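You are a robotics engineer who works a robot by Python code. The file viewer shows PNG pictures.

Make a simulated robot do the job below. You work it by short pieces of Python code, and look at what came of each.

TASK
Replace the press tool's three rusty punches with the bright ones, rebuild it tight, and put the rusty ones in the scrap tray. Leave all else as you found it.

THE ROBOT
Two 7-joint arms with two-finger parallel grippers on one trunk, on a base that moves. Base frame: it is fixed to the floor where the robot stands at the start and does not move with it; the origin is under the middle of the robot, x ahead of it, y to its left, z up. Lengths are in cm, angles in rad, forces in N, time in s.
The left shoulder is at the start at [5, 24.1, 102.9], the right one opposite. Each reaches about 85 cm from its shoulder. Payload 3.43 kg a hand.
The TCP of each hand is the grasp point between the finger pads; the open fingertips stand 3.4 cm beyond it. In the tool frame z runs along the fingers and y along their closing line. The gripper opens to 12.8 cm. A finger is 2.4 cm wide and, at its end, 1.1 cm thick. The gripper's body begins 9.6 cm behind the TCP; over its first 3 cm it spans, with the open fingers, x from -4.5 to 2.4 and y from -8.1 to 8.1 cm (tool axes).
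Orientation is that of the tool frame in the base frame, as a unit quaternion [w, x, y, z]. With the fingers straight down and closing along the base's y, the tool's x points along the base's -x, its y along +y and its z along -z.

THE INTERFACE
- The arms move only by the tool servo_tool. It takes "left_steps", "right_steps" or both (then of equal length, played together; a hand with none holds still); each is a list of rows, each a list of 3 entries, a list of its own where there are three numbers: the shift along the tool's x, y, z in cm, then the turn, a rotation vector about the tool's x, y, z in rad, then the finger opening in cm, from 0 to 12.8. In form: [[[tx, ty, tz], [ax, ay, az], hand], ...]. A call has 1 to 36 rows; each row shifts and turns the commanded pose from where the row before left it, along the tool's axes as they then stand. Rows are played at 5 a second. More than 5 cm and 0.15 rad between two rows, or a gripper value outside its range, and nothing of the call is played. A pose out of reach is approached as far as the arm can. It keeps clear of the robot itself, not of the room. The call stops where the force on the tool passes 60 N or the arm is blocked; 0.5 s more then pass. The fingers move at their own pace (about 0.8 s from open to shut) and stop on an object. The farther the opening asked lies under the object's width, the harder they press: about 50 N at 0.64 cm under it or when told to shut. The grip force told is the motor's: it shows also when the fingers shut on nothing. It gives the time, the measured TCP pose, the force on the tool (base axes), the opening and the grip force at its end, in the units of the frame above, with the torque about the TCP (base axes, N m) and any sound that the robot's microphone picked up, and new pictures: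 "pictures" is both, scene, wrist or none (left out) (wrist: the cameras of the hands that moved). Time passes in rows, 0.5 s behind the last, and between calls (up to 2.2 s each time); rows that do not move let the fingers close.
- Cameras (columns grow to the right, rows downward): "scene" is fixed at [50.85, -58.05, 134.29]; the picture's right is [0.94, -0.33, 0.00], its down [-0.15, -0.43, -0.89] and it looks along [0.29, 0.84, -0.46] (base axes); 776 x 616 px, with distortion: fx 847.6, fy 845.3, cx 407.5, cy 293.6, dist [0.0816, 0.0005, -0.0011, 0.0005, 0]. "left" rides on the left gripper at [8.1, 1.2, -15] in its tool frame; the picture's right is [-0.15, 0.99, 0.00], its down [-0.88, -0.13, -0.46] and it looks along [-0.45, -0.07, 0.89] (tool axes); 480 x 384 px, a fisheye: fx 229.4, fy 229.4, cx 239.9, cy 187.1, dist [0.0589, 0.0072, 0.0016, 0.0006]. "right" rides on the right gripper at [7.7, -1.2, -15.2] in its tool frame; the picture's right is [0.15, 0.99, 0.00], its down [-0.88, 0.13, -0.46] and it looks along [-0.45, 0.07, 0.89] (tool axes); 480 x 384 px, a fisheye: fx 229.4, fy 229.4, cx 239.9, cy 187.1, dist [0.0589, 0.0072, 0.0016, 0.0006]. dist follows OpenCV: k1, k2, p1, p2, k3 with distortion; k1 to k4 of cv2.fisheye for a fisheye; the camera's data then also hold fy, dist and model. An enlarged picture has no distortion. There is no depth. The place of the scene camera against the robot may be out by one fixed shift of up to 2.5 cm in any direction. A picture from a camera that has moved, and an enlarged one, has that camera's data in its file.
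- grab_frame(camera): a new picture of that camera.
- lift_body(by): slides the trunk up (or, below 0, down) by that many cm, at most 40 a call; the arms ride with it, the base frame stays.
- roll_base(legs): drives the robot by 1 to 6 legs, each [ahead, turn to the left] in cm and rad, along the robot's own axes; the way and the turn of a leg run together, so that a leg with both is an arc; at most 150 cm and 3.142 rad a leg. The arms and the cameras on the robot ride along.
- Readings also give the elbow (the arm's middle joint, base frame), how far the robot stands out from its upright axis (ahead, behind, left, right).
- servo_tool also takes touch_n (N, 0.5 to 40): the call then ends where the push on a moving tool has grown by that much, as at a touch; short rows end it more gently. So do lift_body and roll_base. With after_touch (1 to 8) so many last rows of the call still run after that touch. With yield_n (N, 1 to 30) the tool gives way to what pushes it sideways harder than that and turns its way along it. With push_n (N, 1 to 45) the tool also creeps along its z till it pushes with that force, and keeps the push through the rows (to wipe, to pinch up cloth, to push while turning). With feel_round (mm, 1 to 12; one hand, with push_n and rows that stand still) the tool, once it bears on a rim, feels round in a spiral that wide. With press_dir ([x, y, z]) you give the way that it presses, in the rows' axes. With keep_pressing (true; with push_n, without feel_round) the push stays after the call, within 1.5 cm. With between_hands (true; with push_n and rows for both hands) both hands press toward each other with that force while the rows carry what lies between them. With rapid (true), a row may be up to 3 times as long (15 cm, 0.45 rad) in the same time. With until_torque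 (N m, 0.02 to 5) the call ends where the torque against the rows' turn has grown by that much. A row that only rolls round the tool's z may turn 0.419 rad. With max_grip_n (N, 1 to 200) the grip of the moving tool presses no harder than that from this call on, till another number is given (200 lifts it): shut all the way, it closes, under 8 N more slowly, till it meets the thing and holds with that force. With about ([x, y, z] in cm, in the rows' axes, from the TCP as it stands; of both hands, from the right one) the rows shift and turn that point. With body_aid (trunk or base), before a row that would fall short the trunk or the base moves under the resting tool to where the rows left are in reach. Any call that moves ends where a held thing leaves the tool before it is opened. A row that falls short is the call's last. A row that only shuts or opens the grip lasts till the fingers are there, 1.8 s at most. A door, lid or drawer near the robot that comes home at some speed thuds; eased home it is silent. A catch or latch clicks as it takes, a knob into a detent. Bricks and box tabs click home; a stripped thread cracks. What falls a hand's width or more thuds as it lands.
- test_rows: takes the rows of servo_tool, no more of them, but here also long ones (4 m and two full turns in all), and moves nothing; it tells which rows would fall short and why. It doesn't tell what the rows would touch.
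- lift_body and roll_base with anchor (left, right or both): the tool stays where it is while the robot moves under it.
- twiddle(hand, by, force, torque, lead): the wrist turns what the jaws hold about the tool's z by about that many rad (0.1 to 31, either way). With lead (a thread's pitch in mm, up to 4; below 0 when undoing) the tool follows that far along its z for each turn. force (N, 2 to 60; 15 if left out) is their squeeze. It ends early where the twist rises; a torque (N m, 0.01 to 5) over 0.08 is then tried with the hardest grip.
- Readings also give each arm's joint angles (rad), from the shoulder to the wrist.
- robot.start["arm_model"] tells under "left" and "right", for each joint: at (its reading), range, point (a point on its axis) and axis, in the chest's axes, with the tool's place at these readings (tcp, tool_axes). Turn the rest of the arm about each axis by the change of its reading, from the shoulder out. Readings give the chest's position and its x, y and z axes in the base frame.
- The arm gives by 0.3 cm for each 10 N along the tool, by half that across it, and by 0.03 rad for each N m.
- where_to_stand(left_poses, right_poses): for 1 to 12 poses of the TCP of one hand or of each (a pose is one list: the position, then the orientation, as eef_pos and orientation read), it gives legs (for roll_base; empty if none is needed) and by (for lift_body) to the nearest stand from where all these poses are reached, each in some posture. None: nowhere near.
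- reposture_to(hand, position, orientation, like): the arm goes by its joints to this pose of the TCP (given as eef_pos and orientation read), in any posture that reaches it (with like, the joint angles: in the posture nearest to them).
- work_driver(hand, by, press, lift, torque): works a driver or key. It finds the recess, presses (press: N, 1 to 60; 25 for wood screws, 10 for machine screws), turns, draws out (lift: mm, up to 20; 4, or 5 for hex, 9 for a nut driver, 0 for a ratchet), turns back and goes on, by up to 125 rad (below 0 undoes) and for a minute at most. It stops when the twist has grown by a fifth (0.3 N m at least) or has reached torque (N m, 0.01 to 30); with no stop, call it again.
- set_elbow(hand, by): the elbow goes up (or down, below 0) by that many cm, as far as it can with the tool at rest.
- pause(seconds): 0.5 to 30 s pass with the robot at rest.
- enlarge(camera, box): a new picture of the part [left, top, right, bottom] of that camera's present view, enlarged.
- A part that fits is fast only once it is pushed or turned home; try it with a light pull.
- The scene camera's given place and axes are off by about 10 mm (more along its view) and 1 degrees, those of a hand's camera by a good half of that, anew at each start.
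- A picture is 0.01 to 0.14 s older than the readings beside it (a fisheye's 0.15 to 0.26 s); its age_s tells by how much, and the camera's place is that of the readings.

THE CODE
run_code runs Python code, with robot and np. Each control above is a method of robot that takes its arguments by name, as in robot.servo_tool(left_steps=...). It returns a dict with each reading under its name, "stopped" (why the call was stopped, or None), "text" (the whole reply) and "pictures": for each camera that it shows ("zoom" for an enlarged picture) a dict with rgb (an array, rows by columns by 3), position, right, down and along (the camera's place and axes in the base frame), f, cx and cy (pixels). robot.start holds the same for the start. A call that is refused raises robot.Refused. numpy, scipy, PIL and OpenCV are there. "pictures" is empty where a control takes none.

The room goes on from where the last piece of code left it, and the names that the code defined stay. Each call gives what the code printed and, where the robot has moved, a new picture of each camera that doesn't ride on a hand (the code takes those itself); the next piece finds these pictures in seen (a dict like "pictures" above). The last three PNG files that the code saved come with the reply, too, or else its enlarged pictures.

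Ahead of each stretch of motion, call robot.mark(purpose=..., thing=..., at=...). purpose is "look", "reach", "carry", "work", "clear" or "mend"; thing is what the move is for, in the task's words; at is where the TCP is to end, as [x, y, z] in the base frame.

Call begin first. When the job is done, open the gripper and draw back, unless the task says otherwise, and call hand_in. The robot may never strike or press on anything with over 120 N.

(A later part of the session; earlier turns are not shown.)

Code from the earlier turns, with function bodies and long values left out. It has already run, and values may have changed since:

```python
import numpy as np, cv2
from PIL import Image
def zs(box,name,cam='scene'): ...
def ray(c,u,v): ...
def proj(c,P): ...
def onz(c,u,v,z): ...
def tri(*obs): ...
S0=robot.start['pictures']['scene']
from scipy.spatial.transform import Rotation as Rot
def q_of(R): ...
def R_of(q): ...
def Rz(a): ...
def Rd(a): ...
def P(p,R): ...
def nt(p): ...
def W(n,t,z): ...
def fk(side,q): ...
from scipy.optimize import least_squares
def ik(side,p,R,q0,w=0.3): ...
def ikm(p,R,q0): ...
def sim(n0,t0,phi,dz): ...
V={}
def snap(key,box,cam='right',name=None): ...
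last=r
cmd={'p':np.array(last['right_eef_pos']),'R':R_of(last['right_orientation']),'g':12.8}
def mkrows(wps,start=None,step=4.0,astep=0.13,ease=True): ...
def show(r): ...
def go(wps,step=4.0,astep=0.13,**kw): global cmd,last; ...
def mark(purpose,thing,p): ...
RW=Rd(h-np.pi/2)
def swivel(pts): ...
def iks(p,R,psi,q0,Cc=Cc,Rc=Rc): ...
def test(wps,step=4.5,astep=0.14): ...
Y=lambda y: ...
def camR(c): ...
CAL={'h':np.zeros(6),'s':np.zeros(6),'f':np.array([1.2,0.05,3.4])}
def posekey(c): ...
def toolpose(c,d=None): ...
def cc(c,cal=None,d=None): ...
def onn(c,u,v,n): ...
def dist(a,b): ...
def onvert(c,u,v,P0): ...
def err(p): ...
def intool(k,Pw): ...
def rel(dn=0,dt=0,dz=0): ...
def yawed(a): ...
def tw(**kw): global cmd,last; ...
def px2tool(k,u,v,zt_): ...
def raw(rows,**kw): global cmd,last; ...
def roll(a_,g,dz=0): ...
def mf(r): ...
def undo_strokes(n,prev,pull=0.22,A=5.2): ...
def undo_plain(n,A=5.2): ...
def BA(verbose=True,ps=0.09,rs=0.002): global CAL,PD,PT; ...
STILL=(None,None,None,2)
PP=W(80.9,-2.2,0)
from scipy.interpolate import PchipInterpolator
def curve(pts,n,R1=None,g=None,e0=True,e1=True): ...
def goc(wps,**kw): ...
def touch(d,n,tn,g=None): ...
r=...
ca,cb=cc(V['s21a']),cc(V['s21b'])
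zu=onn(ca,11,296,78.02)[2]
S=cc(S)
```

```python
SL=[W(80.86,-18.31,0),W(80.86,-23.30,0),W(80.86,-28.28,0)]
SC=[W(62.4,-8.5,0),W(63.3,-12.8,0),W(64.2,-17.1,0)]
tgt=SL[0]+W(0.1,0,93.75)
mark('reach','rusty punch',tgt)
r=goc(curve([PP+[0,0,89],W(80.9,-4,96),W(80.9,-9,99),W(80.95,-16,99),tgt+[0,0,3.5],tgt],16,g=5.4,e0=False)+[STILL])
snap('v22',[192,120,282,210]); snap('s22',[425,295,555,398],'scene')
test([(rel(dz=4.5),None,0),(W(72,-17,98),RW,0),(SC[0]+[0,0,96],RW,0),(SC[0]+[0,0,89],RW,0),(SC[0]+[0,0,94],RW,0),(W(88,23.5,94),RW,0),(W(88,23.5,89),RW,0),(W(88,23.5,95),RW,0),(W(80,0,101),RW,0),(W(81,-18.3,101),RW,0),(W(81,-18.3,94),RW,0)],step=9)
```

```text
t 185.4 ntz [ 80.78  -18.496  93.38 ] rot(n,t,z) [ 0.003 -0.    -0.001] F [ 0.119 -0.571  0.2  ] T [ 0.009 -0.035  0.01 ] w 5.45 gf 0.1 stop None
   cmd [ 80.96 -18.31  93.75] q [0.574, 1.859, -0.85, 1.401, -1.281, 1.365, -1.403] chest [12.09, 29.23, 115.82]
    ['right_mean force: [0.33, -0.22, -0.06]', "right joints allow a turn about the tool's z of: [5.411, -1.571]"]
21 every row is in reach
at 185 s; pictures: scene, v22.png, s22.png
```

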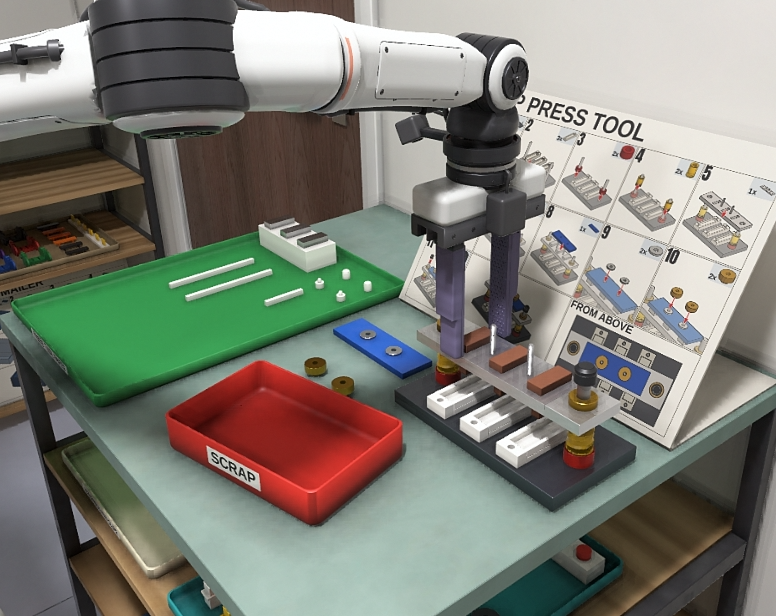

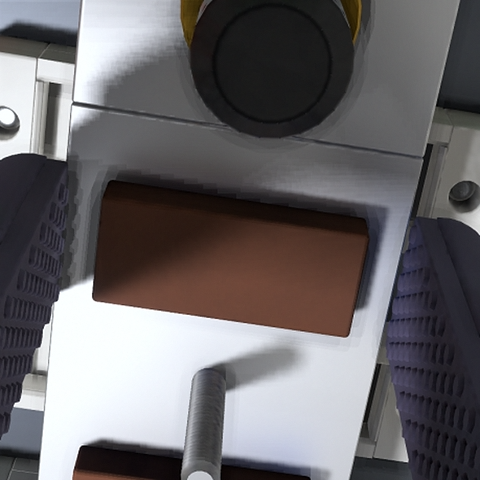

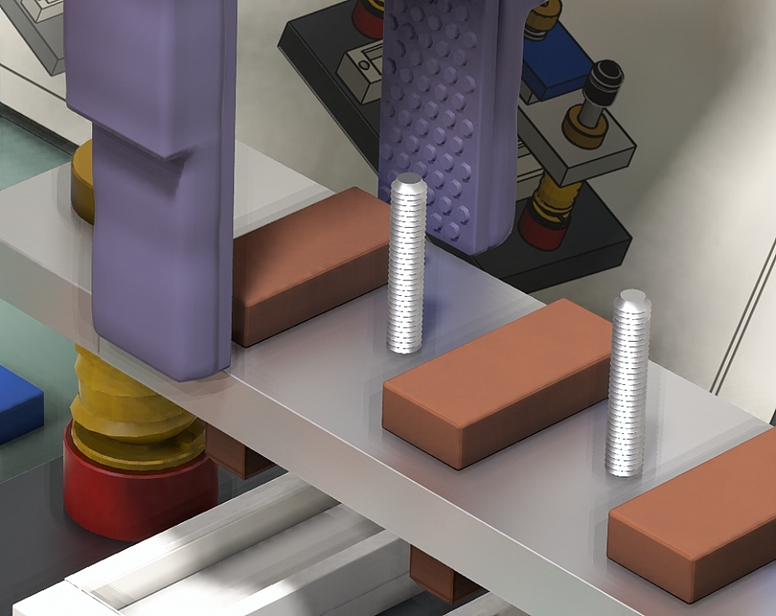

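```python
def locate(obs,fobs,ps=0.2,rs=0.003):
    """obs: (handview, worldpoint, u, v); fobs: (sceneview, toolpoint, u, v). returns pose correction"""
    k0=obs[0][0] if obs else fobs[0][0]
    def f(d):
        res=[]
        for k,Pw,u,v in obs: res.append(proj(cc(V[k],d=d),Pw)[0]-(u,v))
        tp,tR=toolpose(V[k0],d)
        for k,Pt,u,v in fobs: res.append((proj(cc(V[k]),tp+tR@np.array(Pt))[0]-(u,v))/1.5)
        res.append(d/([ps]*3+[rs]*3)); return np.concatenate(res)
    s=least_squares(f,np.zeros(6),x_scale=[.1]*3+[.001]*3)
    tp,tR=toolpose(V[k0],s.x)
    print('tool',nt(tp),'rot',nt(Rot.from_matrix(tR@RW.T).as_rotvec()),'res',s.fun[:-6].round(1))
    return tp,tR,s.x
def fc(sx,sy,w): return [sx*CAL['f'][0],sy*(w/2+CAL['f'][1]),CAL['f'][2]]
def heads(n,t,z): return [W(n-2.1,t+.88,z),W(n+2.1,t+.88,z),W(n-2.1,t-.88,z),W(n+2.1,t-.88,z)]
H=heads(80.90,-18.30,90.83)
tp,tR,d=locate([('v22',Pw,*uv) for Pw,uv in zip(H,[(102,196),(369,232),(92,300),(349,338)])]+[('v22',PT['die1b'],463,194)],[('s22',fc(-1,1,5.4),474,254),('s22',fc(-1,-1,5.4),231,366)])
zz=tp[2]-90.83
Q=np.array([px2tool('v22',*uv,zz) for uv in [(102,196),(369,232),(92,300),(349,338)]]);print(Q,Q.mean(0))
```

```text
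tool [ 80.956 -18.403  93.517] rot [-0.002 -0.002 -0.008] res [ 0.4  0.   1.2  3.1  0.3 -1.   0.2 -2.9 -1.5  2.3  1.9  1.   0.7 -0.7]
[[ 0.967 -2.174  2.687]
 [ 1.051  2.002  2.687]
 [-0.809 -2.158  2.687]
 [-0.807  2.051  2.687]] [ 0.101 -0.07   2.687]
at 185 s; pictures: none, as the robot has not moved
```

```python
r=go([(rel(-0.07,0.10,0.08),None,4.7,2),(None,None,0.0,1),STILL,STILL])
SLOT_cmd=[dict(p=cmd['p'].copy(),R=cmd['R'].copy())]
snap('v23',[192,120,282,210]); snap('s23',[425,295,555,398],'scene')
mark('carry','rusty punch',SC[0]+[0,0,89])
r=go([(rel(dz=3.6),None,0.0,8),STILL],touch_n=12)
snap('v24',[192,110,282,200]); snap('s24',[425,285,555,388],'scene')
```

```text
t 187.4 ntz [ 80.73  -18.151  93.52 ] rot(n,t,z) [ 0.003 -0.    -0.001] F [0.834 0.874 0.   ] T [-0.034  0.023  0.03 ] w 4.12 gf 50.1 stop None
   cmd [ 80.89 -18.21  93.83] q [0.574, 1.862, -0.848, 1.41, -1.281, 1.367, -1.396] chest [12.09, 29.23, 115.82]
    ['right_mean force: [-0.24, -0.21, -0.13]', "right joints allow a turn about the tool's z of: [5.236, -1.571]"]
t 189.6 ntz [ 80.988 -18.293  97.35 ] rot(n,t,z) [ 0.002 -0.003 -0.004] F [ 0.337 -0.858 -1.5  ] T [-0.013 -0.006  0.03 ] w 4.12 gf 50.1 stop None
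   cmd [ 80.89 -18.21  97.43] q [0.576, 1.885, -0.754, 1.4, -1.285, 1.464, -1.395] chest [12.1, 29.22, 115.82]
    ['right_mean force: [-0.04, 0.09, -1.26]', "right joints allow a turn about the tool's z of: [5.236, -1.571]"]
at 190 s; pictures: scene, s23.png, v24.png, s24.png
```

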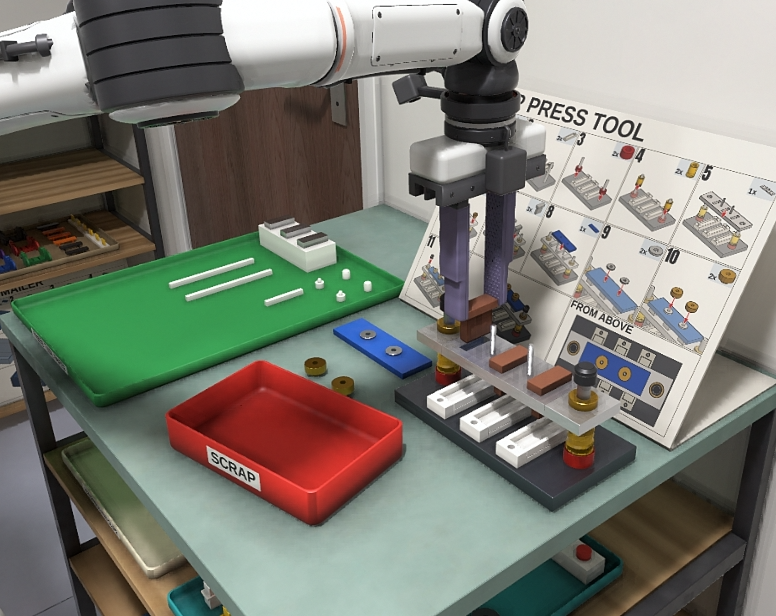

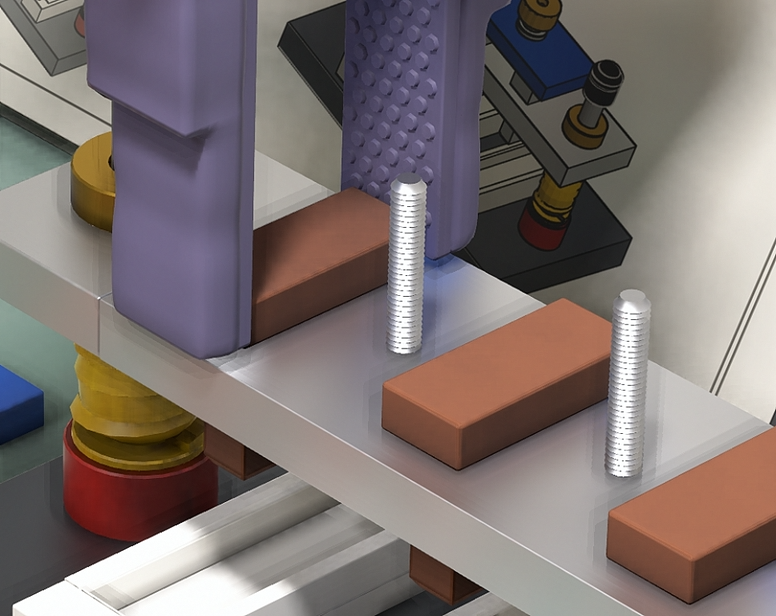

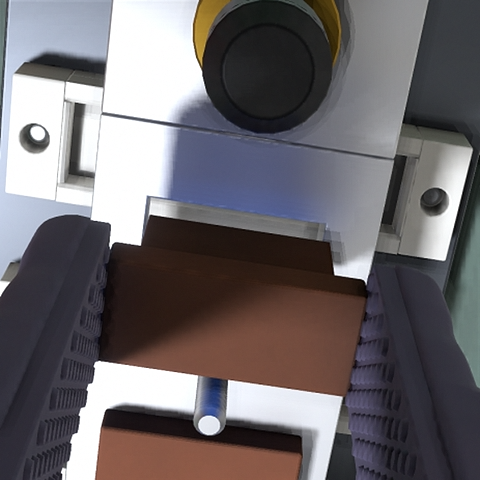

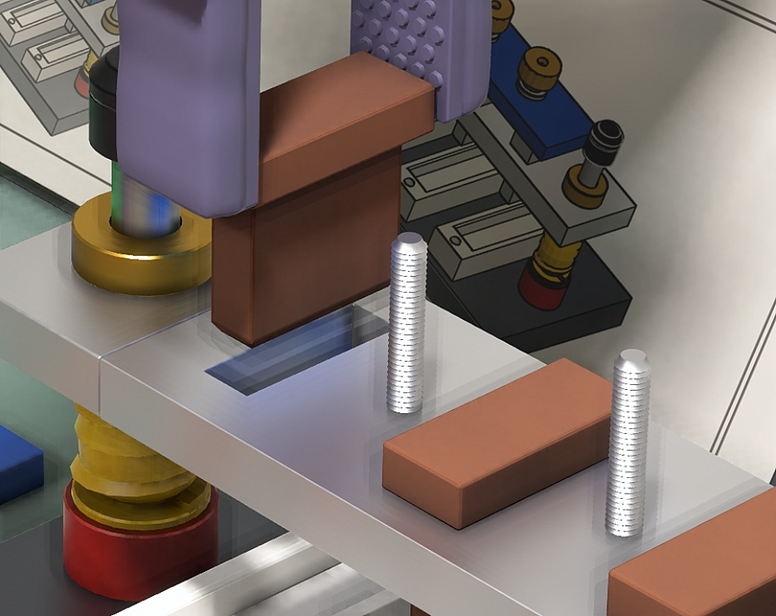

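```python
def to_scrap(i):
    p=nt(cmd['p']); s=nt(SC[i])
    r=goc(curve([W(p[0]-2,p[1],98.3),W(74,p[1]+0.25*(s[1]-p[1]),98.3),W(s[0]+2.5,s[1]-0.1*(s[1]-p[1]),96.3),SC[i]+[0,0,93],SC[i]+[0,0,90.0]],12))
    if r['stopped']: return r
    return touch(np.array([0,0,-1.6]),6,3.0)
r=to_scrap(0)
snap('v25',[140,60,340,240]); snap('s25',[160,340,420,530],'scene')
```

```text
t 192.4 ntz [62.361 -8.442 90.04 ] rot(n,t,z) [ 0.002 -0.003 -0.004] F [-0.378  0.132 -1.   ] T [0.   0.   0.01] w 4.12 gf 49.8 stop None
   cmd [62.4 -8.5 90. ] q [0.744, 2.272, -1.244, 2.313, -1.408, 0.983, -0.93] chest [12.14, 29.13, 115.83]
    ["right joints allow a turn about the tool's z of: [4.363, -2.094]"]
t 194.0 ntz [62.519 -8.444 89.04 ] rot(n,t,z) [ 0.002 -0.003 -0.004] F [-0.062  0.127  0.3  ] T [-0.034  0.023  0.02 ] w 4.12 gf 49.9 stop stopped in row 5 (right hand): the force on the tool changed by as much as was asked; the commanded pose now lies on the row's line, as far along as the tool got
   cmd [62.519 -8.444 89.04 ] q [0.731, 2.25, -1.265, 2.309, -1.44, 0.956, -0.913] chest [12.12, 29.14, 115.82]
    ["right joints allow a turn about the tool's z of: [4.538, -2.094]", "stopped in row 5 (right hand): the force on the tool changed by as much as was asked; the commanded pose now lies on the row's line, as far along as the tool got"]
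at 194 s; pictures: scene, v25.png, s25.png
```

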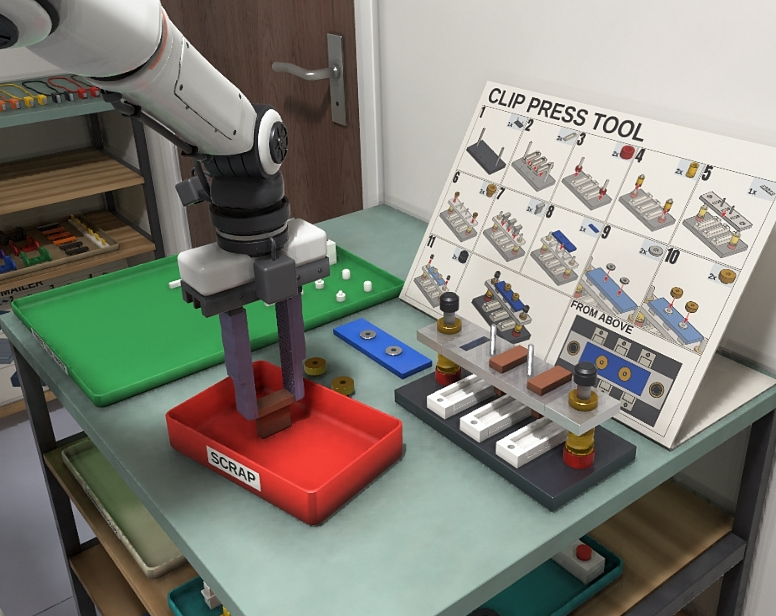

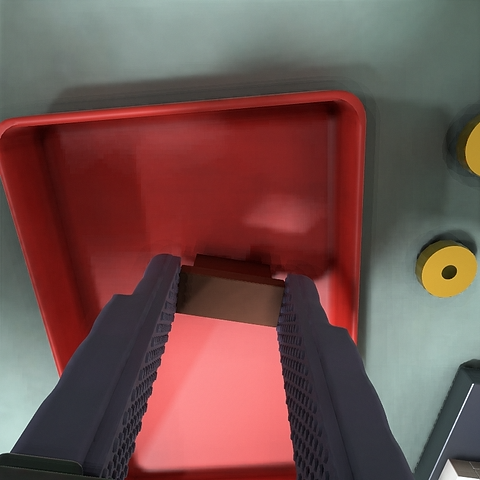

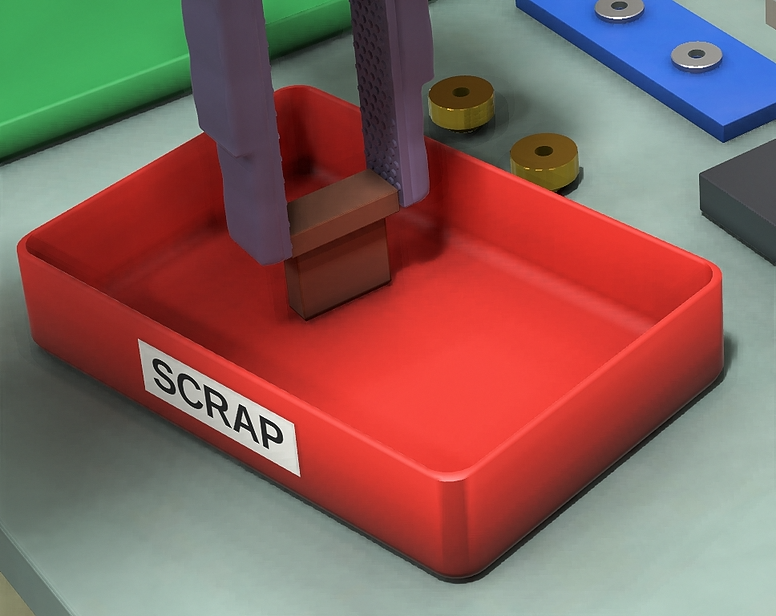

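```python
czb=cc(V['zb']); ZH=PT['B1t'][2]+0.8
NP=[]
for cs_ in ([(287,190),(324,208),(461,167),(424,149)],[(196,139),(229,156),(364,117),(330,100)],[(107,90),(141,107),(273,70),(239,53)]):
    Q=np.array([onz(czb,*uv,ZH) for uv in cs_]); NP.append(Q.mean(0)); print([nt(q).round(2).tolist() for q in Q],nt(Q.mean(0)))
mark('clear','rusty punch',rel(dz=3))
r=go([(None,None,5.4,1)])
def path_holder(i):
    tg=NP[i]+W(0.05,0.05,3.4+0.6); s=nt(cmd['p'])
    return curve([rel(dz=3.2),W(s[0]+5,s[1]+8,94.5),W(80,12,94.5),tg+W(-0.5,-1.5,3.2),tg+[0,0,1.5],tg],22,g=5.4)+[STILL],tg
wps,tg=path_holder(0)
rows,_=mkrows(wps,step=4.9,astep=.149); t_=robot.test_rows(right_steps=rows)['text']; print(len(rows),t_)
if 'every row' in t_:
    mark('reach','bright punch',tg)
    r=goc(wps)
    snap('v26',[192,110,282,200]); snap('s26',[245,180,375,283],'scene')
```

```text
[[86.16, 23.98, 86.21], [86.25, 22.38, 86.21], [90.4, 22.31, 86.21], [90.35, 23.94, 86.21]] [88.29  23.153 86.21 ]
[[86.18, 28.43, 86.21], [86.23, 26.87, 86.21], [90.37, 26.81, 86.21], [90.33, 28.41, 86.21]] [88.277 27.63  86.21 ]
[[86.16, 32.95, 86.21], [86.23, 31.3, 86.21], [90.34, 31.25, 86.21], [90.3, 32.93, 86.21]] [88.26  32.108 86.21 ]
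t 194.7 ntz [62.519 -8.444 89.04 ] rot(n,t,z) [ 0.002 -0.003 -0.004] F [-0.538 -0.024 -0.4  ] T [-0.034  0.023 -0.02 ] w 5.4 gf 0.1 stop None
   cmd [62.4  -8.5  89.04] q [0.731, 2.25, -1.265, 2.309, -1.44, 0.956, -0.913] chest [12.13, 29.14, 115.82]
    ['right_mean force: [-0.26, 0.08, 0.1]', "right joints allow a turn about the tool's z of: [4.538, -2.094]"]
24 every row is in reach
t 199.6 ntz [88.428 23.155 90.11 ] rot(n,t,z) [ 0.002 -0.003 -0.004] F [-0.099 -0.283 -0.6  ] T [-0.031  0.032  0.03 ] w 5.4 gf 0.1 stop None
   cmd [88.34  23.203 90.21 ] q [1.255, 0.73, -1.047, 1.148, -1.918, 1.745, -0.686] chest [12.34, 29.06, 115.74]
    ['right_mean force: [-0.04, 0.43, -0.41]', "right joints allow a turn about the tool's z of: [3.84, -2.269]"]
at 200 s; pictures: scene, v26.png, s26.png
```

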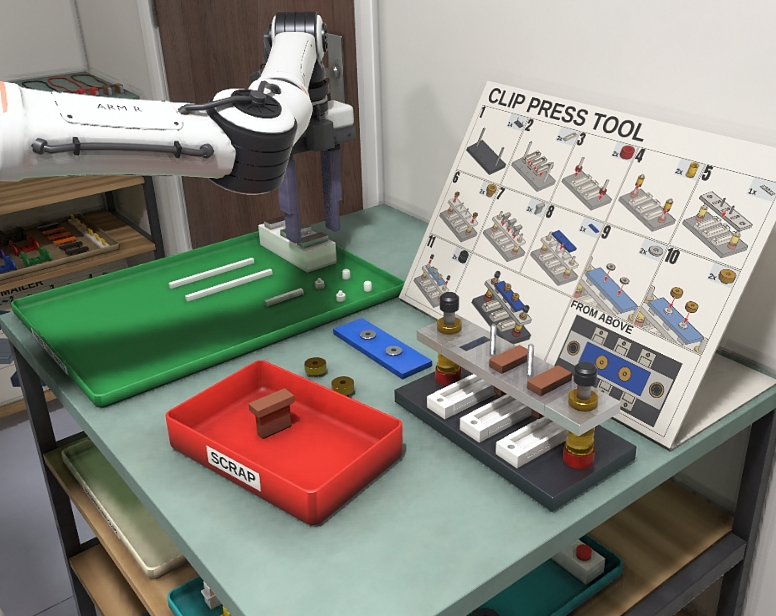

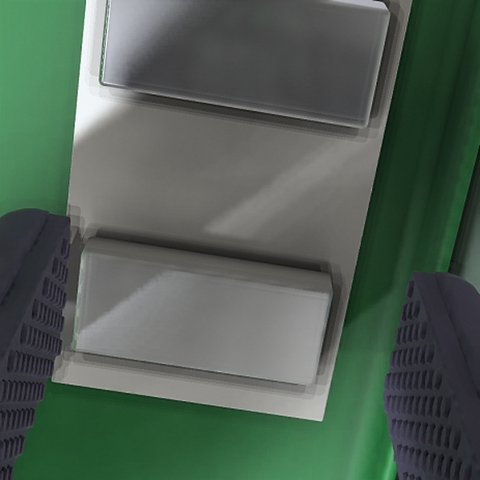

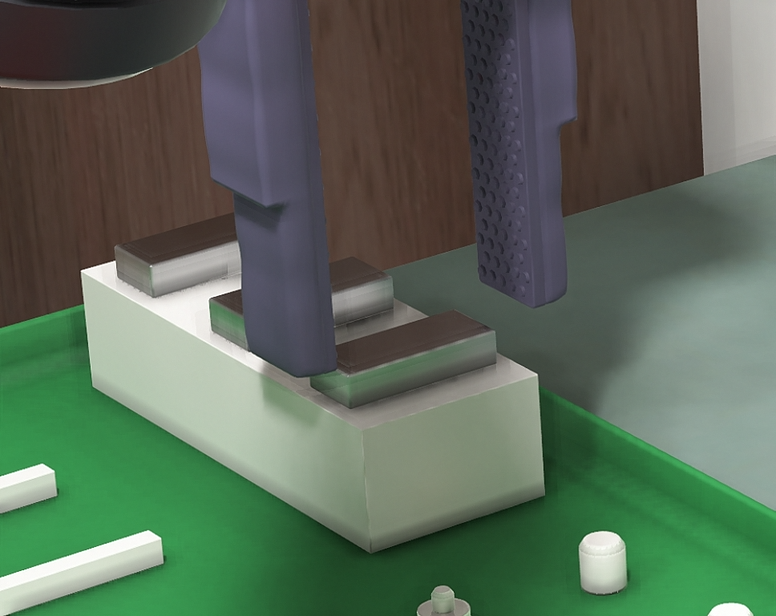

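```python
tp,tR,d=locate([('v26',PT['B1t'],51,382),('v26',PT['B2t'],323,421)],[('s26',fc(-1,1,5.4),532,307),('s26',fc(1,1,5.4),479,280),('s26',fc(-1,-1,5.4),337,369)])
ch=cc(V['v26'],d=d);cs=cc(V['s26'])
for a_,b_ in [((73,348),(349,375)),((315,385),(495,331)),((333,292),(455,311))]:
    Pq,res=tri((ch,*a_),(cs,*b_)); print(nt(Pq),tR.T@(Pq-tp),res)
print(nt(tri((ch,51,382),(cs,363,429))[0]),nt(tri((ch,323,421),(cs,538,375))[0]))
Q=np.array([px2tool('v26',*uv,tp[2]-ZH) for uv in [(81,251),(333,292),(73,348),(315,385)]]);print(Q,Q.mean(0))
```

```text
tool [88.565 23.263 89.945] rot [-0.002 -0.006 -0.002] res [ 3.3 -0.1 -2.   1.   2.3  0.3  0.9 -0.6  0.1  0.2]
[86.026 22.058 86.326] [-1.204 -2.557  3.606] [0.03400928758265515, 0.03400928758263104]
[90.186 22.033 86.311] [-1.22   1.603  3.644] [0.009041612829410127, 0.00904161282939703]
[90.185 23.756 86.277] [0.502 1.597 3.675] [0.0009097576972012954, 0.0009097576971744855]
[85.603 20.913 85.453] [90.587 20.907 85.422]
[[ 0.519 -2.624  3.734]
 [ 0.48   1.606  3.734]
 [-1.246 -2.6    3.734]
 [-1.267  1.622  3.734]] [-0.379 -0.499  3.734]
at 200 s; pictures: none, as the robot has not moved
```

```python
p=rel(-0.48,-0.35,-0.88)
mark('reach','bright punch',p)
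r=go([(rel(-0.48,-0.35,-0.3),None,5.2,1),(p,None,4.9,2),(None,None,0.0,1),STILL,STILL])
HOLD_cmd=cmd['p'].copy()
snap('v27',[192,110,282,200]); snap('s27',[245,180,375,283],'scene')
mark('carry','bright punch',SLOT_cmd[0]['p'])
r=go([(rel(dz=3.8),None,0.0,7),STILL],touch_n=12)
snap('v28',[192,110,282,200]); snap('s28',[245,170,375,273],'scene')
```

```text
t 202.1 ntz [88.046 22.938 89.14 ] rot(n,t,z) [ 0.002 -0.006 -0.001] F [0.698 0.181 0.1  ] T [-0.025 -0.012 -0.04 ] w 4.09 gf 49.7 stop None
   cmd [87.86  22.853 89.33 ] q [1.229, 0.75, -1.047, 1.185, -1.916, 1.73, -0.672] chest [12.34, 29.06, 115.74]
    ['right_mean force: [-0.09, -0.46, 0.1]', "right joints allow a turn about the tool's z of: [3.84, -2.269]"]
t 204.2 ntz [87.905 22.839 92.98 ] rot(n,t,z) [ 0.001 -0.004 -0.004] F [ 0.518  0.879 -1.1  ] T [ 0.006 -0.013 -0.02 ] w 4.09 gf 49.9 stop None
   cmd [87.86  22.853 93.13 ] q [1.293, 0.754, -1.037, 1.197, -1.895, 1.805, -0.663] chest [12.35, 29.06, 115.74]
    ['right_mean force: [0.31, -0.25, -1.29]', "right joints allow a turn about the tool's z of: [3.665, -2.269]"]
at 204 s; pictures: scene, s27.png, v28.png, s28.png
```

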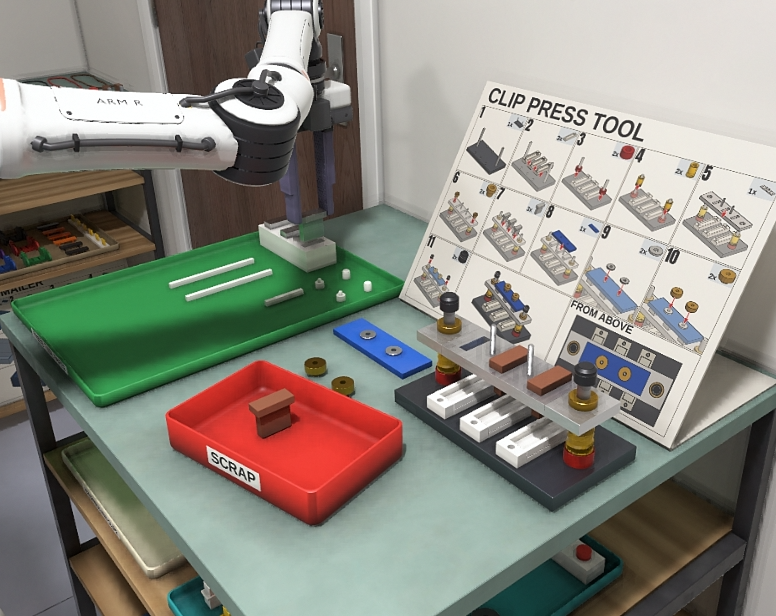

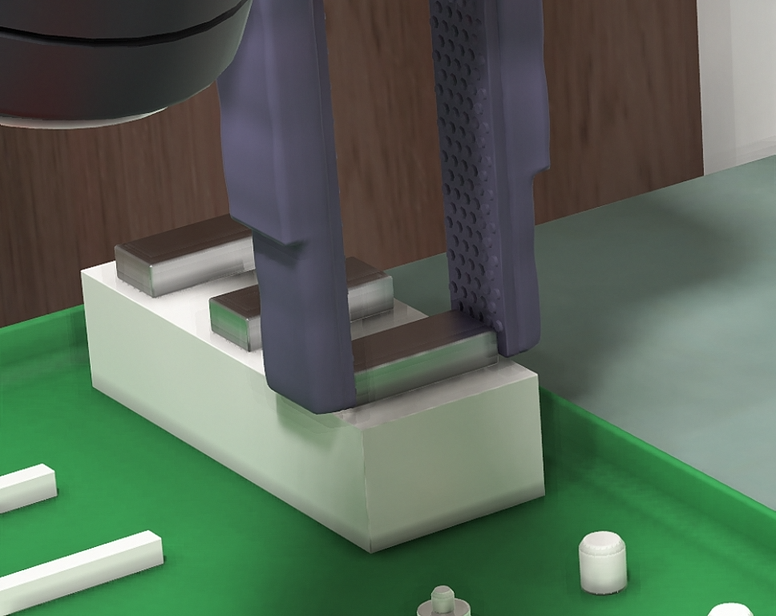

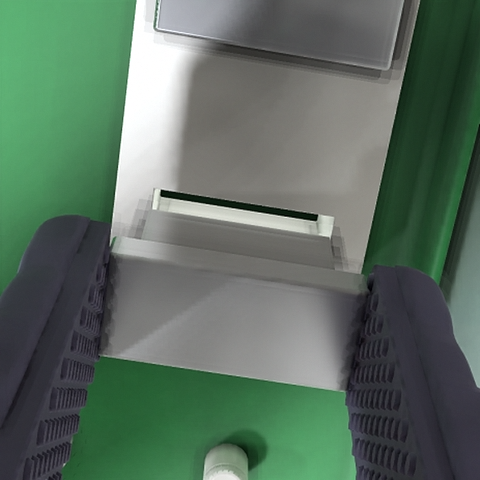

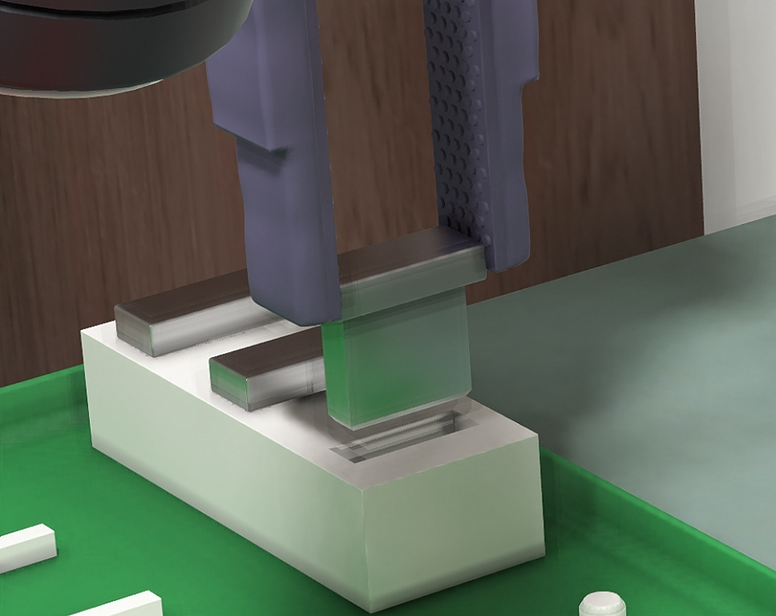

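```python
def path_press(i,dxy=(0,0),n=22):
    s=nt(cmd['p']); tg=SLOT_cmd[i]['p']+W(dxy[0],dxy[1],3.5); g=nt(tg)
    return curve([W(s[0]-0.7,s[1]-1.5,94.3),W(81,9,96.5),W(75.5,-6,98),W(75,g[1]+3,98.4),W(77.5,g[1]+0.1,98.4),W(g[0]-0.3,g[1],98.1),tg],n)+[STILL],tg
wps,tg=path_press(0,(0,-0.04))
rows,_=mkrows(wps,step=4.9,astep=.149); t_=robot.test_rows(right_steps=rows)['text']; print(len(rows),t_)
if 'every row' in t_:
    r=goc(wps)
    snap('v29',[192,110,282,200]); snap('s29',[425,285,555,388],'scene')
```

```text
24 every row is in reach
t 209.4 ntz [ 80.99  -18.167  97.39 ] rot(n,t,z) [-0.001  0.002  0.   ] F [ 0.628 -0.325 -1.7  ] T [-0.012  0.025 -0.03 ] w 4.09 gf 49.5 stop None
   cmd [ 80.89 -18.25  97.33] q [0.972, 1.787, -0.963, 1.391, -1.456, 1.614, -1.368] chest [12.35, 29.05, 115.74]
    ['right_mean force: [0.22, -0.04, -1.14]', "right joints allow a turn about the tool's z of: [4.363, -1.571]"]
at 209 s; pictures: scene, v29.png, s29.png
```

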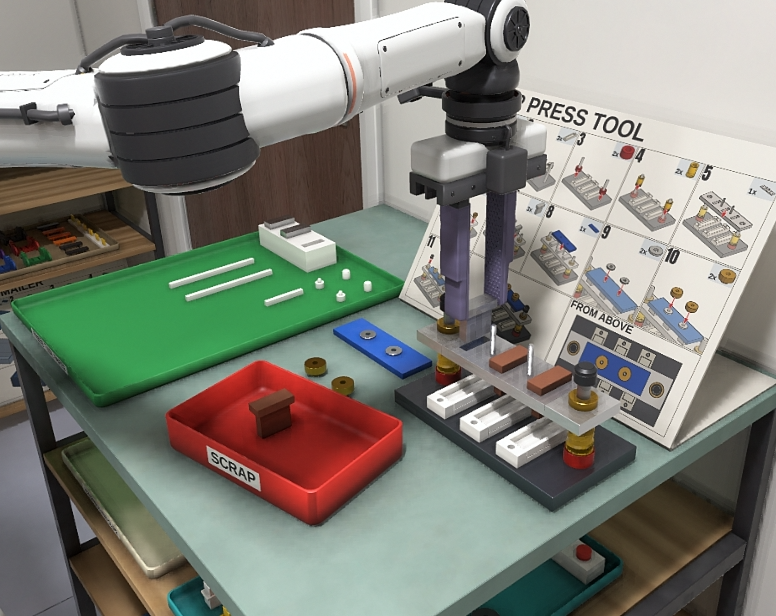

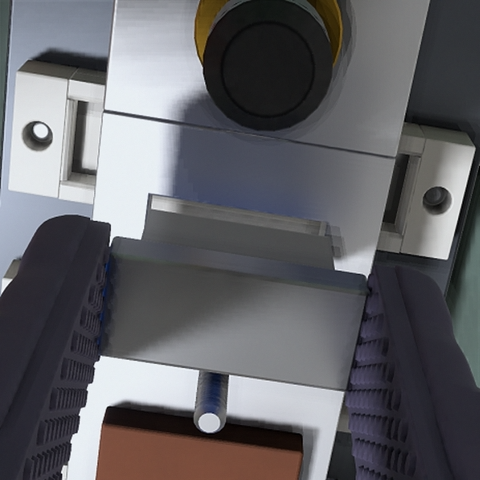

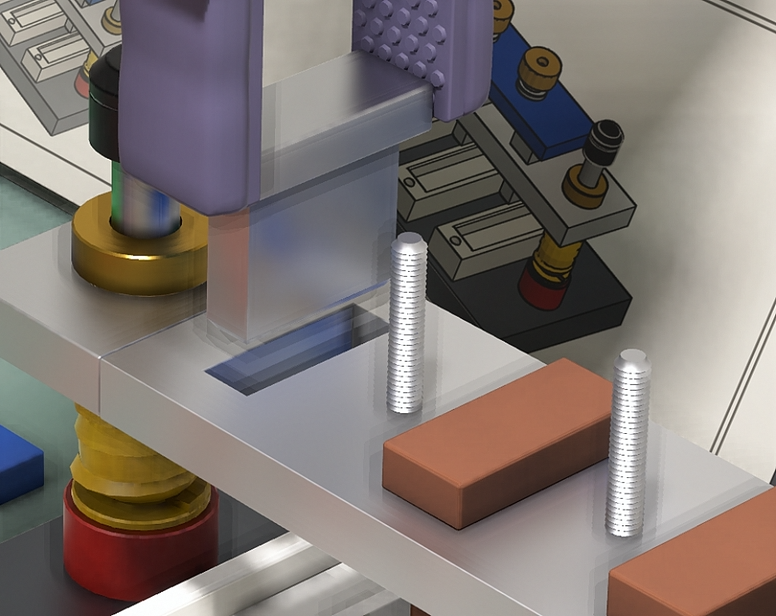

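```python
def crop(k,box,name,sc=4,gain=1.0):
    im=V[k]['rgb'][box[1]:box[3],box[0]:box[2]].astype(float)
    lo,hi=np.percentile(im,1),np.percentile(im,99); im=np.clip((im-lo)/(hi-lo)*255,0,255).astype(np.uint8)
    im=cv2.resize(im,None,fx=sc,fy=sc,interpolation=cv2.INTER_CUBIC).copy()
    for x in range((box[0]//20+1)*20,box[2],20):
        X=int((x-box[0]+.5)*sc); cv2.line(im,(X,0),(X,8),(255,255,0),1); cv2.putText(im,str(x),(X-12,20),0,0.35,(255,255,0),1)
    for y in range((box[1]//20+1)*20,box[3],20):
        Y_=int((y-box[1]+.5)*sc); cv2.line(im,(0,Y_),(8,Y_),(255,255,0),1); cv2.putText(im,str(y),(10,Y_+4),0,0.35,(255,255,0),1)
    Image.fromarray(im).save(name)
crop('v29',[125,175,365,295],'a.png'); crop('v24',[125,175,365,295],'b.png'); crop('s29',[185,260,425,410],'c.png')
cs=cc(V['s29']); print([nt(onz(cs,*uv,90.04)) for uv in [(205,371),(247,395),(354,304)]])
```

```text
[array([ 79.073, -17.879,  90.04 ]), array([ 79.078, -18.915,  90.04 ]), array([ 82.55 , -17.854,  90.04 ])]
at 209 s; pictures: a.png, b.png, c.png
```

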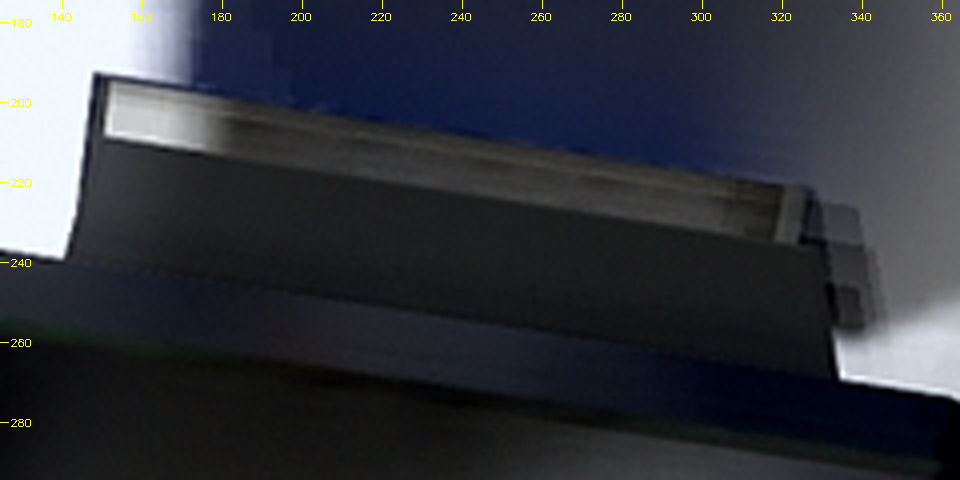

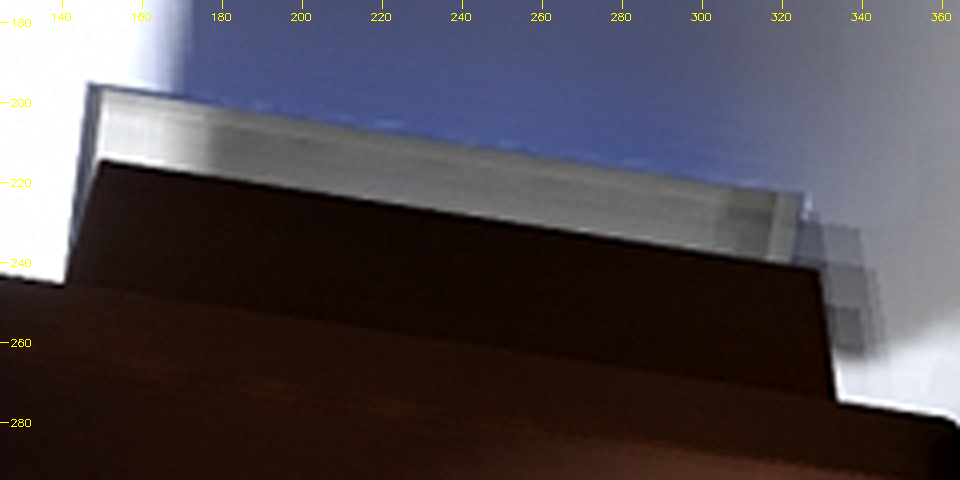

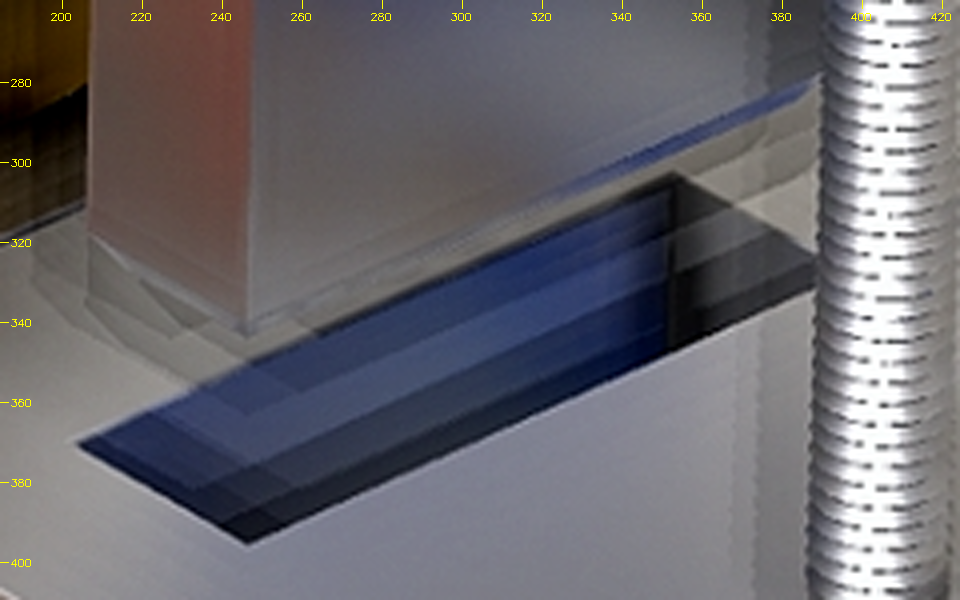

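```python
SLOTC=onz(cs,204,370.3,90.04)
def slot_offset(kh,ks,slot_h,blade_h,slot_s,blade_s):
    cs=cc(V[ks]); S0_=onz(cs,*slot_s,90.04)
    ch=cc(V[kh]); q=onz(ch,*slot_h[0],90.04); d=np.r_[S0_-q,0,0,0]; ch=cc(V[kh],d=d)
    B0,res=tri((ch,*blade_h[0]),(cs,*blade_s)); B1_=onz(ch,*blade_h[1],B0[2]); S1_=onz(ch,*slot_h[1],90.04)
    print('slot',nt(S0_),nt(S1_),'blade',nt(B0),nt(B1_),res)
    o=nt((B0+B1_)/2-(S0_+S1_)/2); print('blade - slot (n,t,z)',o,'yaw',np.arctan2(nt(B1_-B0)[1],nt(B1_-B0)[0])-np.arctan2(nt(S1_-S0_)[1],nt(S1_-S0_)[0]))
    return o
slot_offset('v29','s29',[(147.7,192.5),(328.5,221)],[(147,208),(331,236.5)],(204,370.3),(207,318))
slot_offset('v24','s24',[(146.5,195),(326.5,223)],[(149,214),(329.5,242)],(204,370.3),(212,321))
print(nt(onz(cs,246.5,338,90.9))-nt(onz(cs,207,318,90.9)))
```

```text
slot [ 79.075 -17.851  90.04 ] [ 82.613 -17.859  90.04 ] blade [ 79.144 -17.837  91.023] [ 82.609 -17.842  91.023] [0.006224045655974153, 0.006224045655975577]
blade - slot (n,t,z) [0.032 0.016 0.983] yaw 0.0007178670132060635
slot [ 79.075 -17.851  90.04 ] [ 82.593 -17.858  90.04 ] blade [ 79.202 -17.906  90.975] [ 82.614 -17.922  90.975] [0.010569172141330099, 0.010569172141294594]
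blade - slot (n,t,z) [ 0.074 -0.059  0.935] yaw -0.002702520480221593
[ 0.053 -0.921  0.   ]
at 209 s; pictures: none, as the robot has not moved
```

```python
mark('carry','bright punch',SLOT_cmd[0]['p'])
p0=cmd['p'].copy()
r=go([(rel(-0.04,-0.065,-0.4),None,0.0,1)])
r=touch(np.array([0,0,-3.6]),16,4.0)
print('went down',p0[2]-cmd['p'][2])
snap('v30',[192,120,282,210]); snap('s30',[425,295,555,398],'scene')
```

```text
t 209.9 ntz [ 80.689 -18.147  96.96 ] rot(n,t,z) [-0.003  0.     0.   ] F [ 0.538  0.024 -1.1  ] T [-0.013 -0.006  0.03 ] w 4.09 gf 50.1 stop None
   cmd [ 80.85  -18.315  96.93 ] q [0.969, 1.794, -0.976, 1.4, -1.449, 1.597, -1.368] chest [12.35, 29.05, 115.74]
    ["right joints allow a turn about the tool's z of: [4.363, -1.571]"]
t 213.8 ntz [ 80.845 -18.339  93.59 ] rot(n,t,z) [-0.003  0.     0.   ] F [-0.608 -0.53   0.8  ] T [ 0.012 -0.057 -0.04 ] w 4.09 gf 49.5 stop stopped in row 16 (right hand): the force on the tool changed by as much as was asked; the commanded pose now lies on the row's line, as far along as the tool got
   cmd [ 80.845 -18.339  93.59 ] q [0.935, 1.791, -1.058, 1.405, -1.424, 1.485, -1.37] chest [12.33, 29.06, 115.74]
    ["right joints allow a turn about the tool's z of: [4.363, -1.571]", "stopped in row 16 (right hand): the force on the tool changed by as much as was asked; the commanded pose now lies on the row's line, as far along as the tool got"]
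went down 3.7399999999999807
at 214 s; pictures: scene, v30.png, s30.png
```

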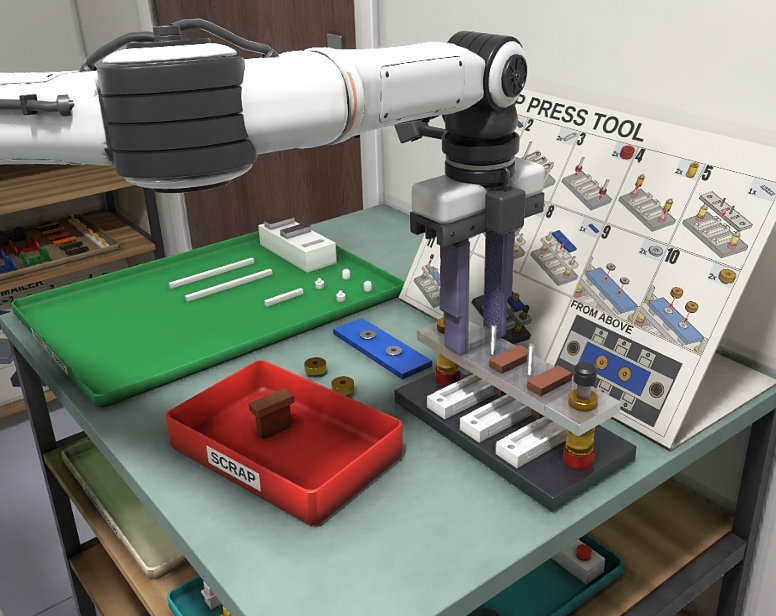

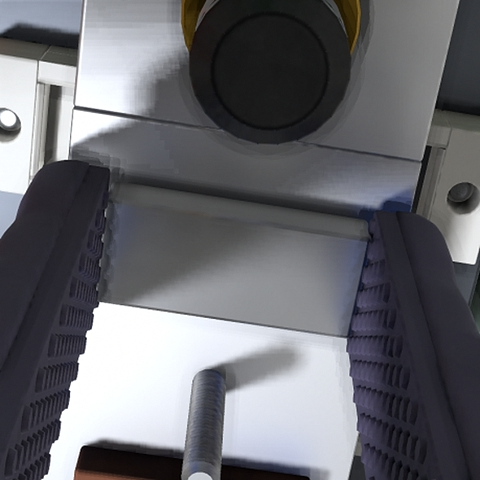

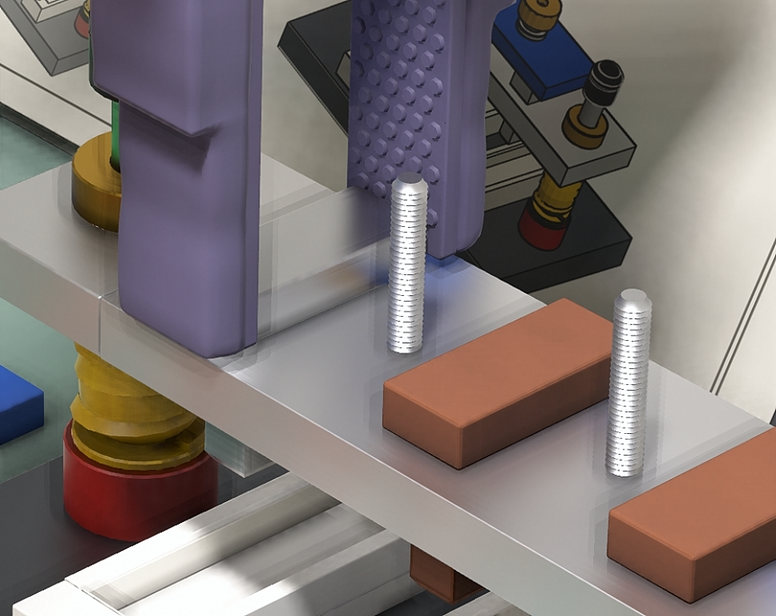

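```python
mark('clear','bright punch',cmd['p'])
r=go([(None,None,5.5,1)])
p=rel(0,-4.9,0.03)
mark('reach','rusty punch',p)
r=goc([(rel(0,-0.6,0.5),None,5.5),(rel(0,-2.5,0.8),None,5.5),(rel(0,-4.4,0.5),None,5.5),(p,None,5.2),STILL])
snap('v31',[192,120,282,210]); snap('s31',[440,305,570,408],'scene')
```

```text
t 214.4 ntz [ 80.835 -18.335  93.59 ] rot(n,t,z) [-0.003  0.     0.   ] F [-0.226 -0.345  0.3  ] T [ 0.028 -0.01   0.02 ] w 5.5 gf 0.0 stop None
   cmd [ 80.85  -18.315  93.59 ] q [0.935, 1.792, -1.058, 1.407, -1.424, 1.485, -1.37] chest [12.34, 29.06, 115.74]
    ['right_mean force: [-0.12, -0.38, 0.63]', "right joints allow a turn about the tool's z of: [4.363, -1.571]"]
t 215.7 ntz [ 80.85 -23.19  93.45] rot(n,t,z) [0.    0.003 0.   ] F [ 0.037  0.411 -1.   ] T [-0.013 -0.006 -0.01 ] w 5.2 gf 0.0 stop None
   cmd [ 80.85  -23.215  93.62 ] q [0.923, 1.803, -1.087, 1.253, -1.389, 1.475, -1.536] chest [12.34, 29.06, 115.74]
    ['right_mean force: [-0.03, -0.05, 0.03]', "right joints allow a turn about the tool's z of: [4.538, -1.396]"]
at 216 s; pictures: scene, v31.png, s31.png
```

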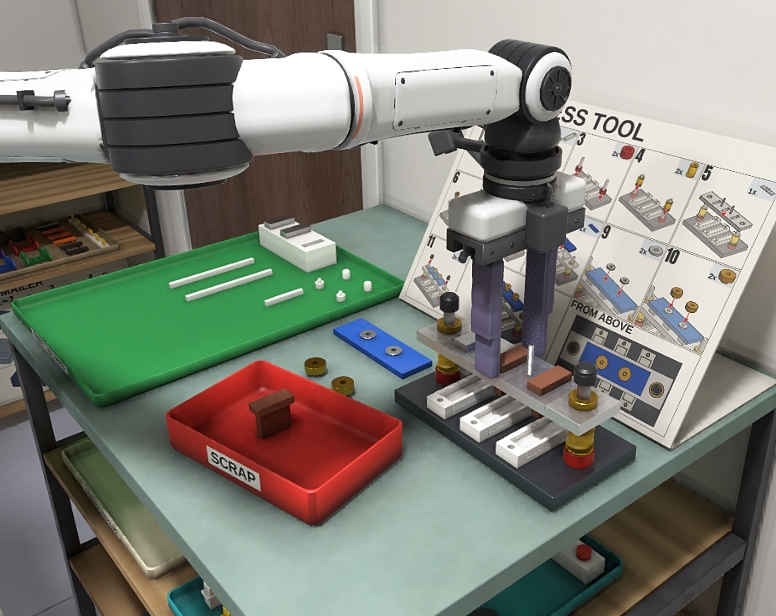

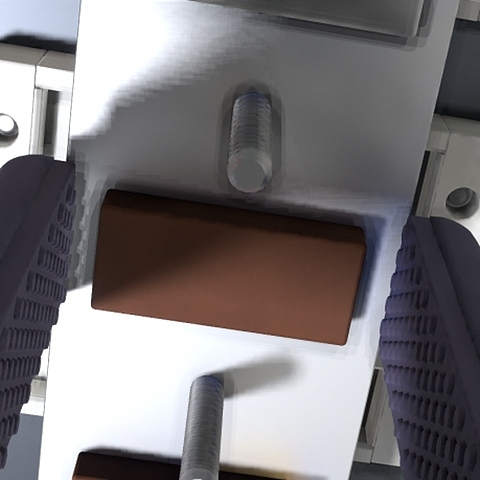

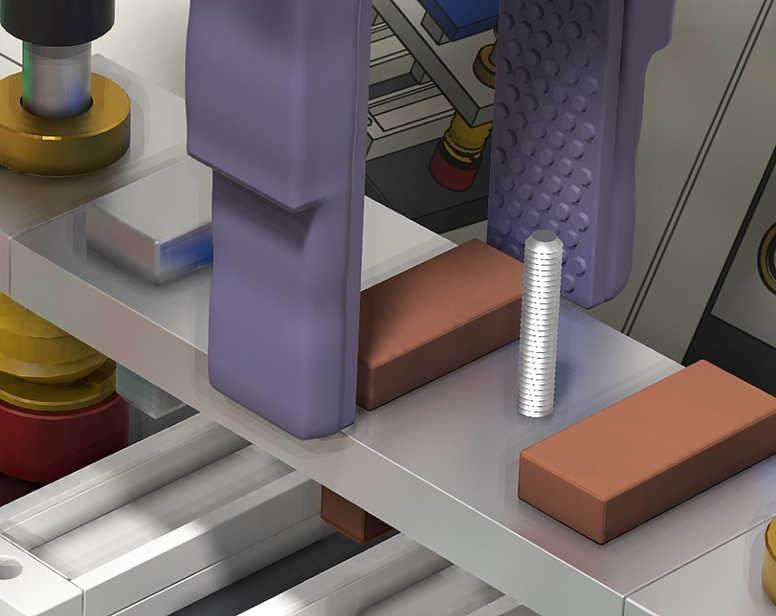

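```python
def head_off(k,uvs,zz=2.77):
    Q=np.array([px2tool(k,*uv,zz) for uv in uvs]); print('size',np.linalg.norm(Q[1]-Q[0]),np.linalg.norm(Q[3]-Q[2]),np.linalg.norm(Q[2]-Q[0]),'centre',Q.mean(0)); return Q.mean(0)
e=head_off('v31',[(100,204),(366,240),(91,308),(346,346)])
def pull_rusty(i,e):
    r=go([(rel(e[1],e[0],0),None,4.7,1),(None,None,0.0,1),STILL])
    SLOT_cmd.append(dict(p=cmd['p'].copy(),R=cmd['R'].copy()))
    mark('carry','rusty punch',SC[i]+[0,0,89])
    r=go([(rel(dz=3.6),None,0.0,7)],touch_n=12)
    if r['stopped'] or r['right_gripper_width']<3.9: return False
    snap('vr%d'%i,[192,110,282,200])
    r=to_scrap(i)
    return r['stopped'] and 'changed by as much' in r['stopped'] and abs(cmd['p'][2]-89)<0.5
ok=pull_rusty(1,e); print(ok)
snap('s32',[160,340,420,530],'scene'); snap('s32b',[440,305,570,408],'scene')
```

```text
size 4.194843212247311 4.211221324413263 1.7943309775456497 centre [-0.077 -0.082  2.77 ]
t 216.8 ntz [ 80.889 -23.352  93.61 ] rot(n,t,z) [ 0.002  0.001 -0.001] F [-0.312  0.32  -0.2  ] T [-0.035 -0.009  0.01 ] w 4.1 gf 50.1 stop None
   cmd [ 80.768 -23.292  93.62 ] q [0.923, 1.805, -1.087, 1.255, -1.388, 1.473, -1.536] chest [12.34, 29.06, 115.74]
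    ['right_mean force: [0.07, 0.78, -0.15]', "right joints allow a turn about the tool's z of: [4.538, -1.396]"]
t 218.6 ntz [ 80.865 -23.269  97.18 ] rot(n,t,z) [ 0.002  0.001 -0.001] F [-0.25   0.193 -1.   ] T [0.032 0.031 0.01 ] w 4.1 gf 49.6 stop None
   cmd [ 80.768 -23.292  97.22 ] q [0.929, 1.808, -0.972, 1.241, -1.424, 1.588, -1.534] chest [12.34, 29.06, 115.74]
    ["right joints allow a turn about the tool's z of: [4.538, -1.396]"]
t 221.5 ntz [ 63.245 -12.837  90.09 ] rot(n,t,z) [ 0.002  0.001 -0.001] F [ 0.333  1.261 -1.8  ] T [-0.004 -0.041  0.   ] w 4.1 gf 49.9 stop None
   cmd [ 63.3 -12.8  90. ] q [1.068, 2.269, -1.428, 2.197, -1.45, 1.183, -1.086] chest [12.34, 29.04, 115.77]
    ["right joints allow a turn about the tool's z of: [4.712, -1.92]"]
t 223.1 ntz [ 63.298 -12.686  89.   ] rot(n,t,z) [0.002 0.001 0.   ] F [ 0.567 -0.197  0.6  ] T [-0.019  0.007  0.02 ] w 4.1 gf 49.6 stop stopped in row 6 (right hand): the force on the tool changed by as much as was asked; the commanded pose now lies on the row's line, as far along as the tool got
   cmd [ 63.298 -12.686  89.   ] q [1.058, 2.25, -1.461, 2.192, -1.477, 1.148, -1.073] chest [12.33, 29.06, 115.76]
    ["right joints allow a turn about the tool's z of: [4.014, -1.92]", "stopped in row 6 (right hand): the force on the tool changed by as much as was asked; the commanded pose now lies on the row's line, as far along as the tool got"]
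True
at 223 s; pictures: scene, vr1.png, s32.png, s32b.png
```

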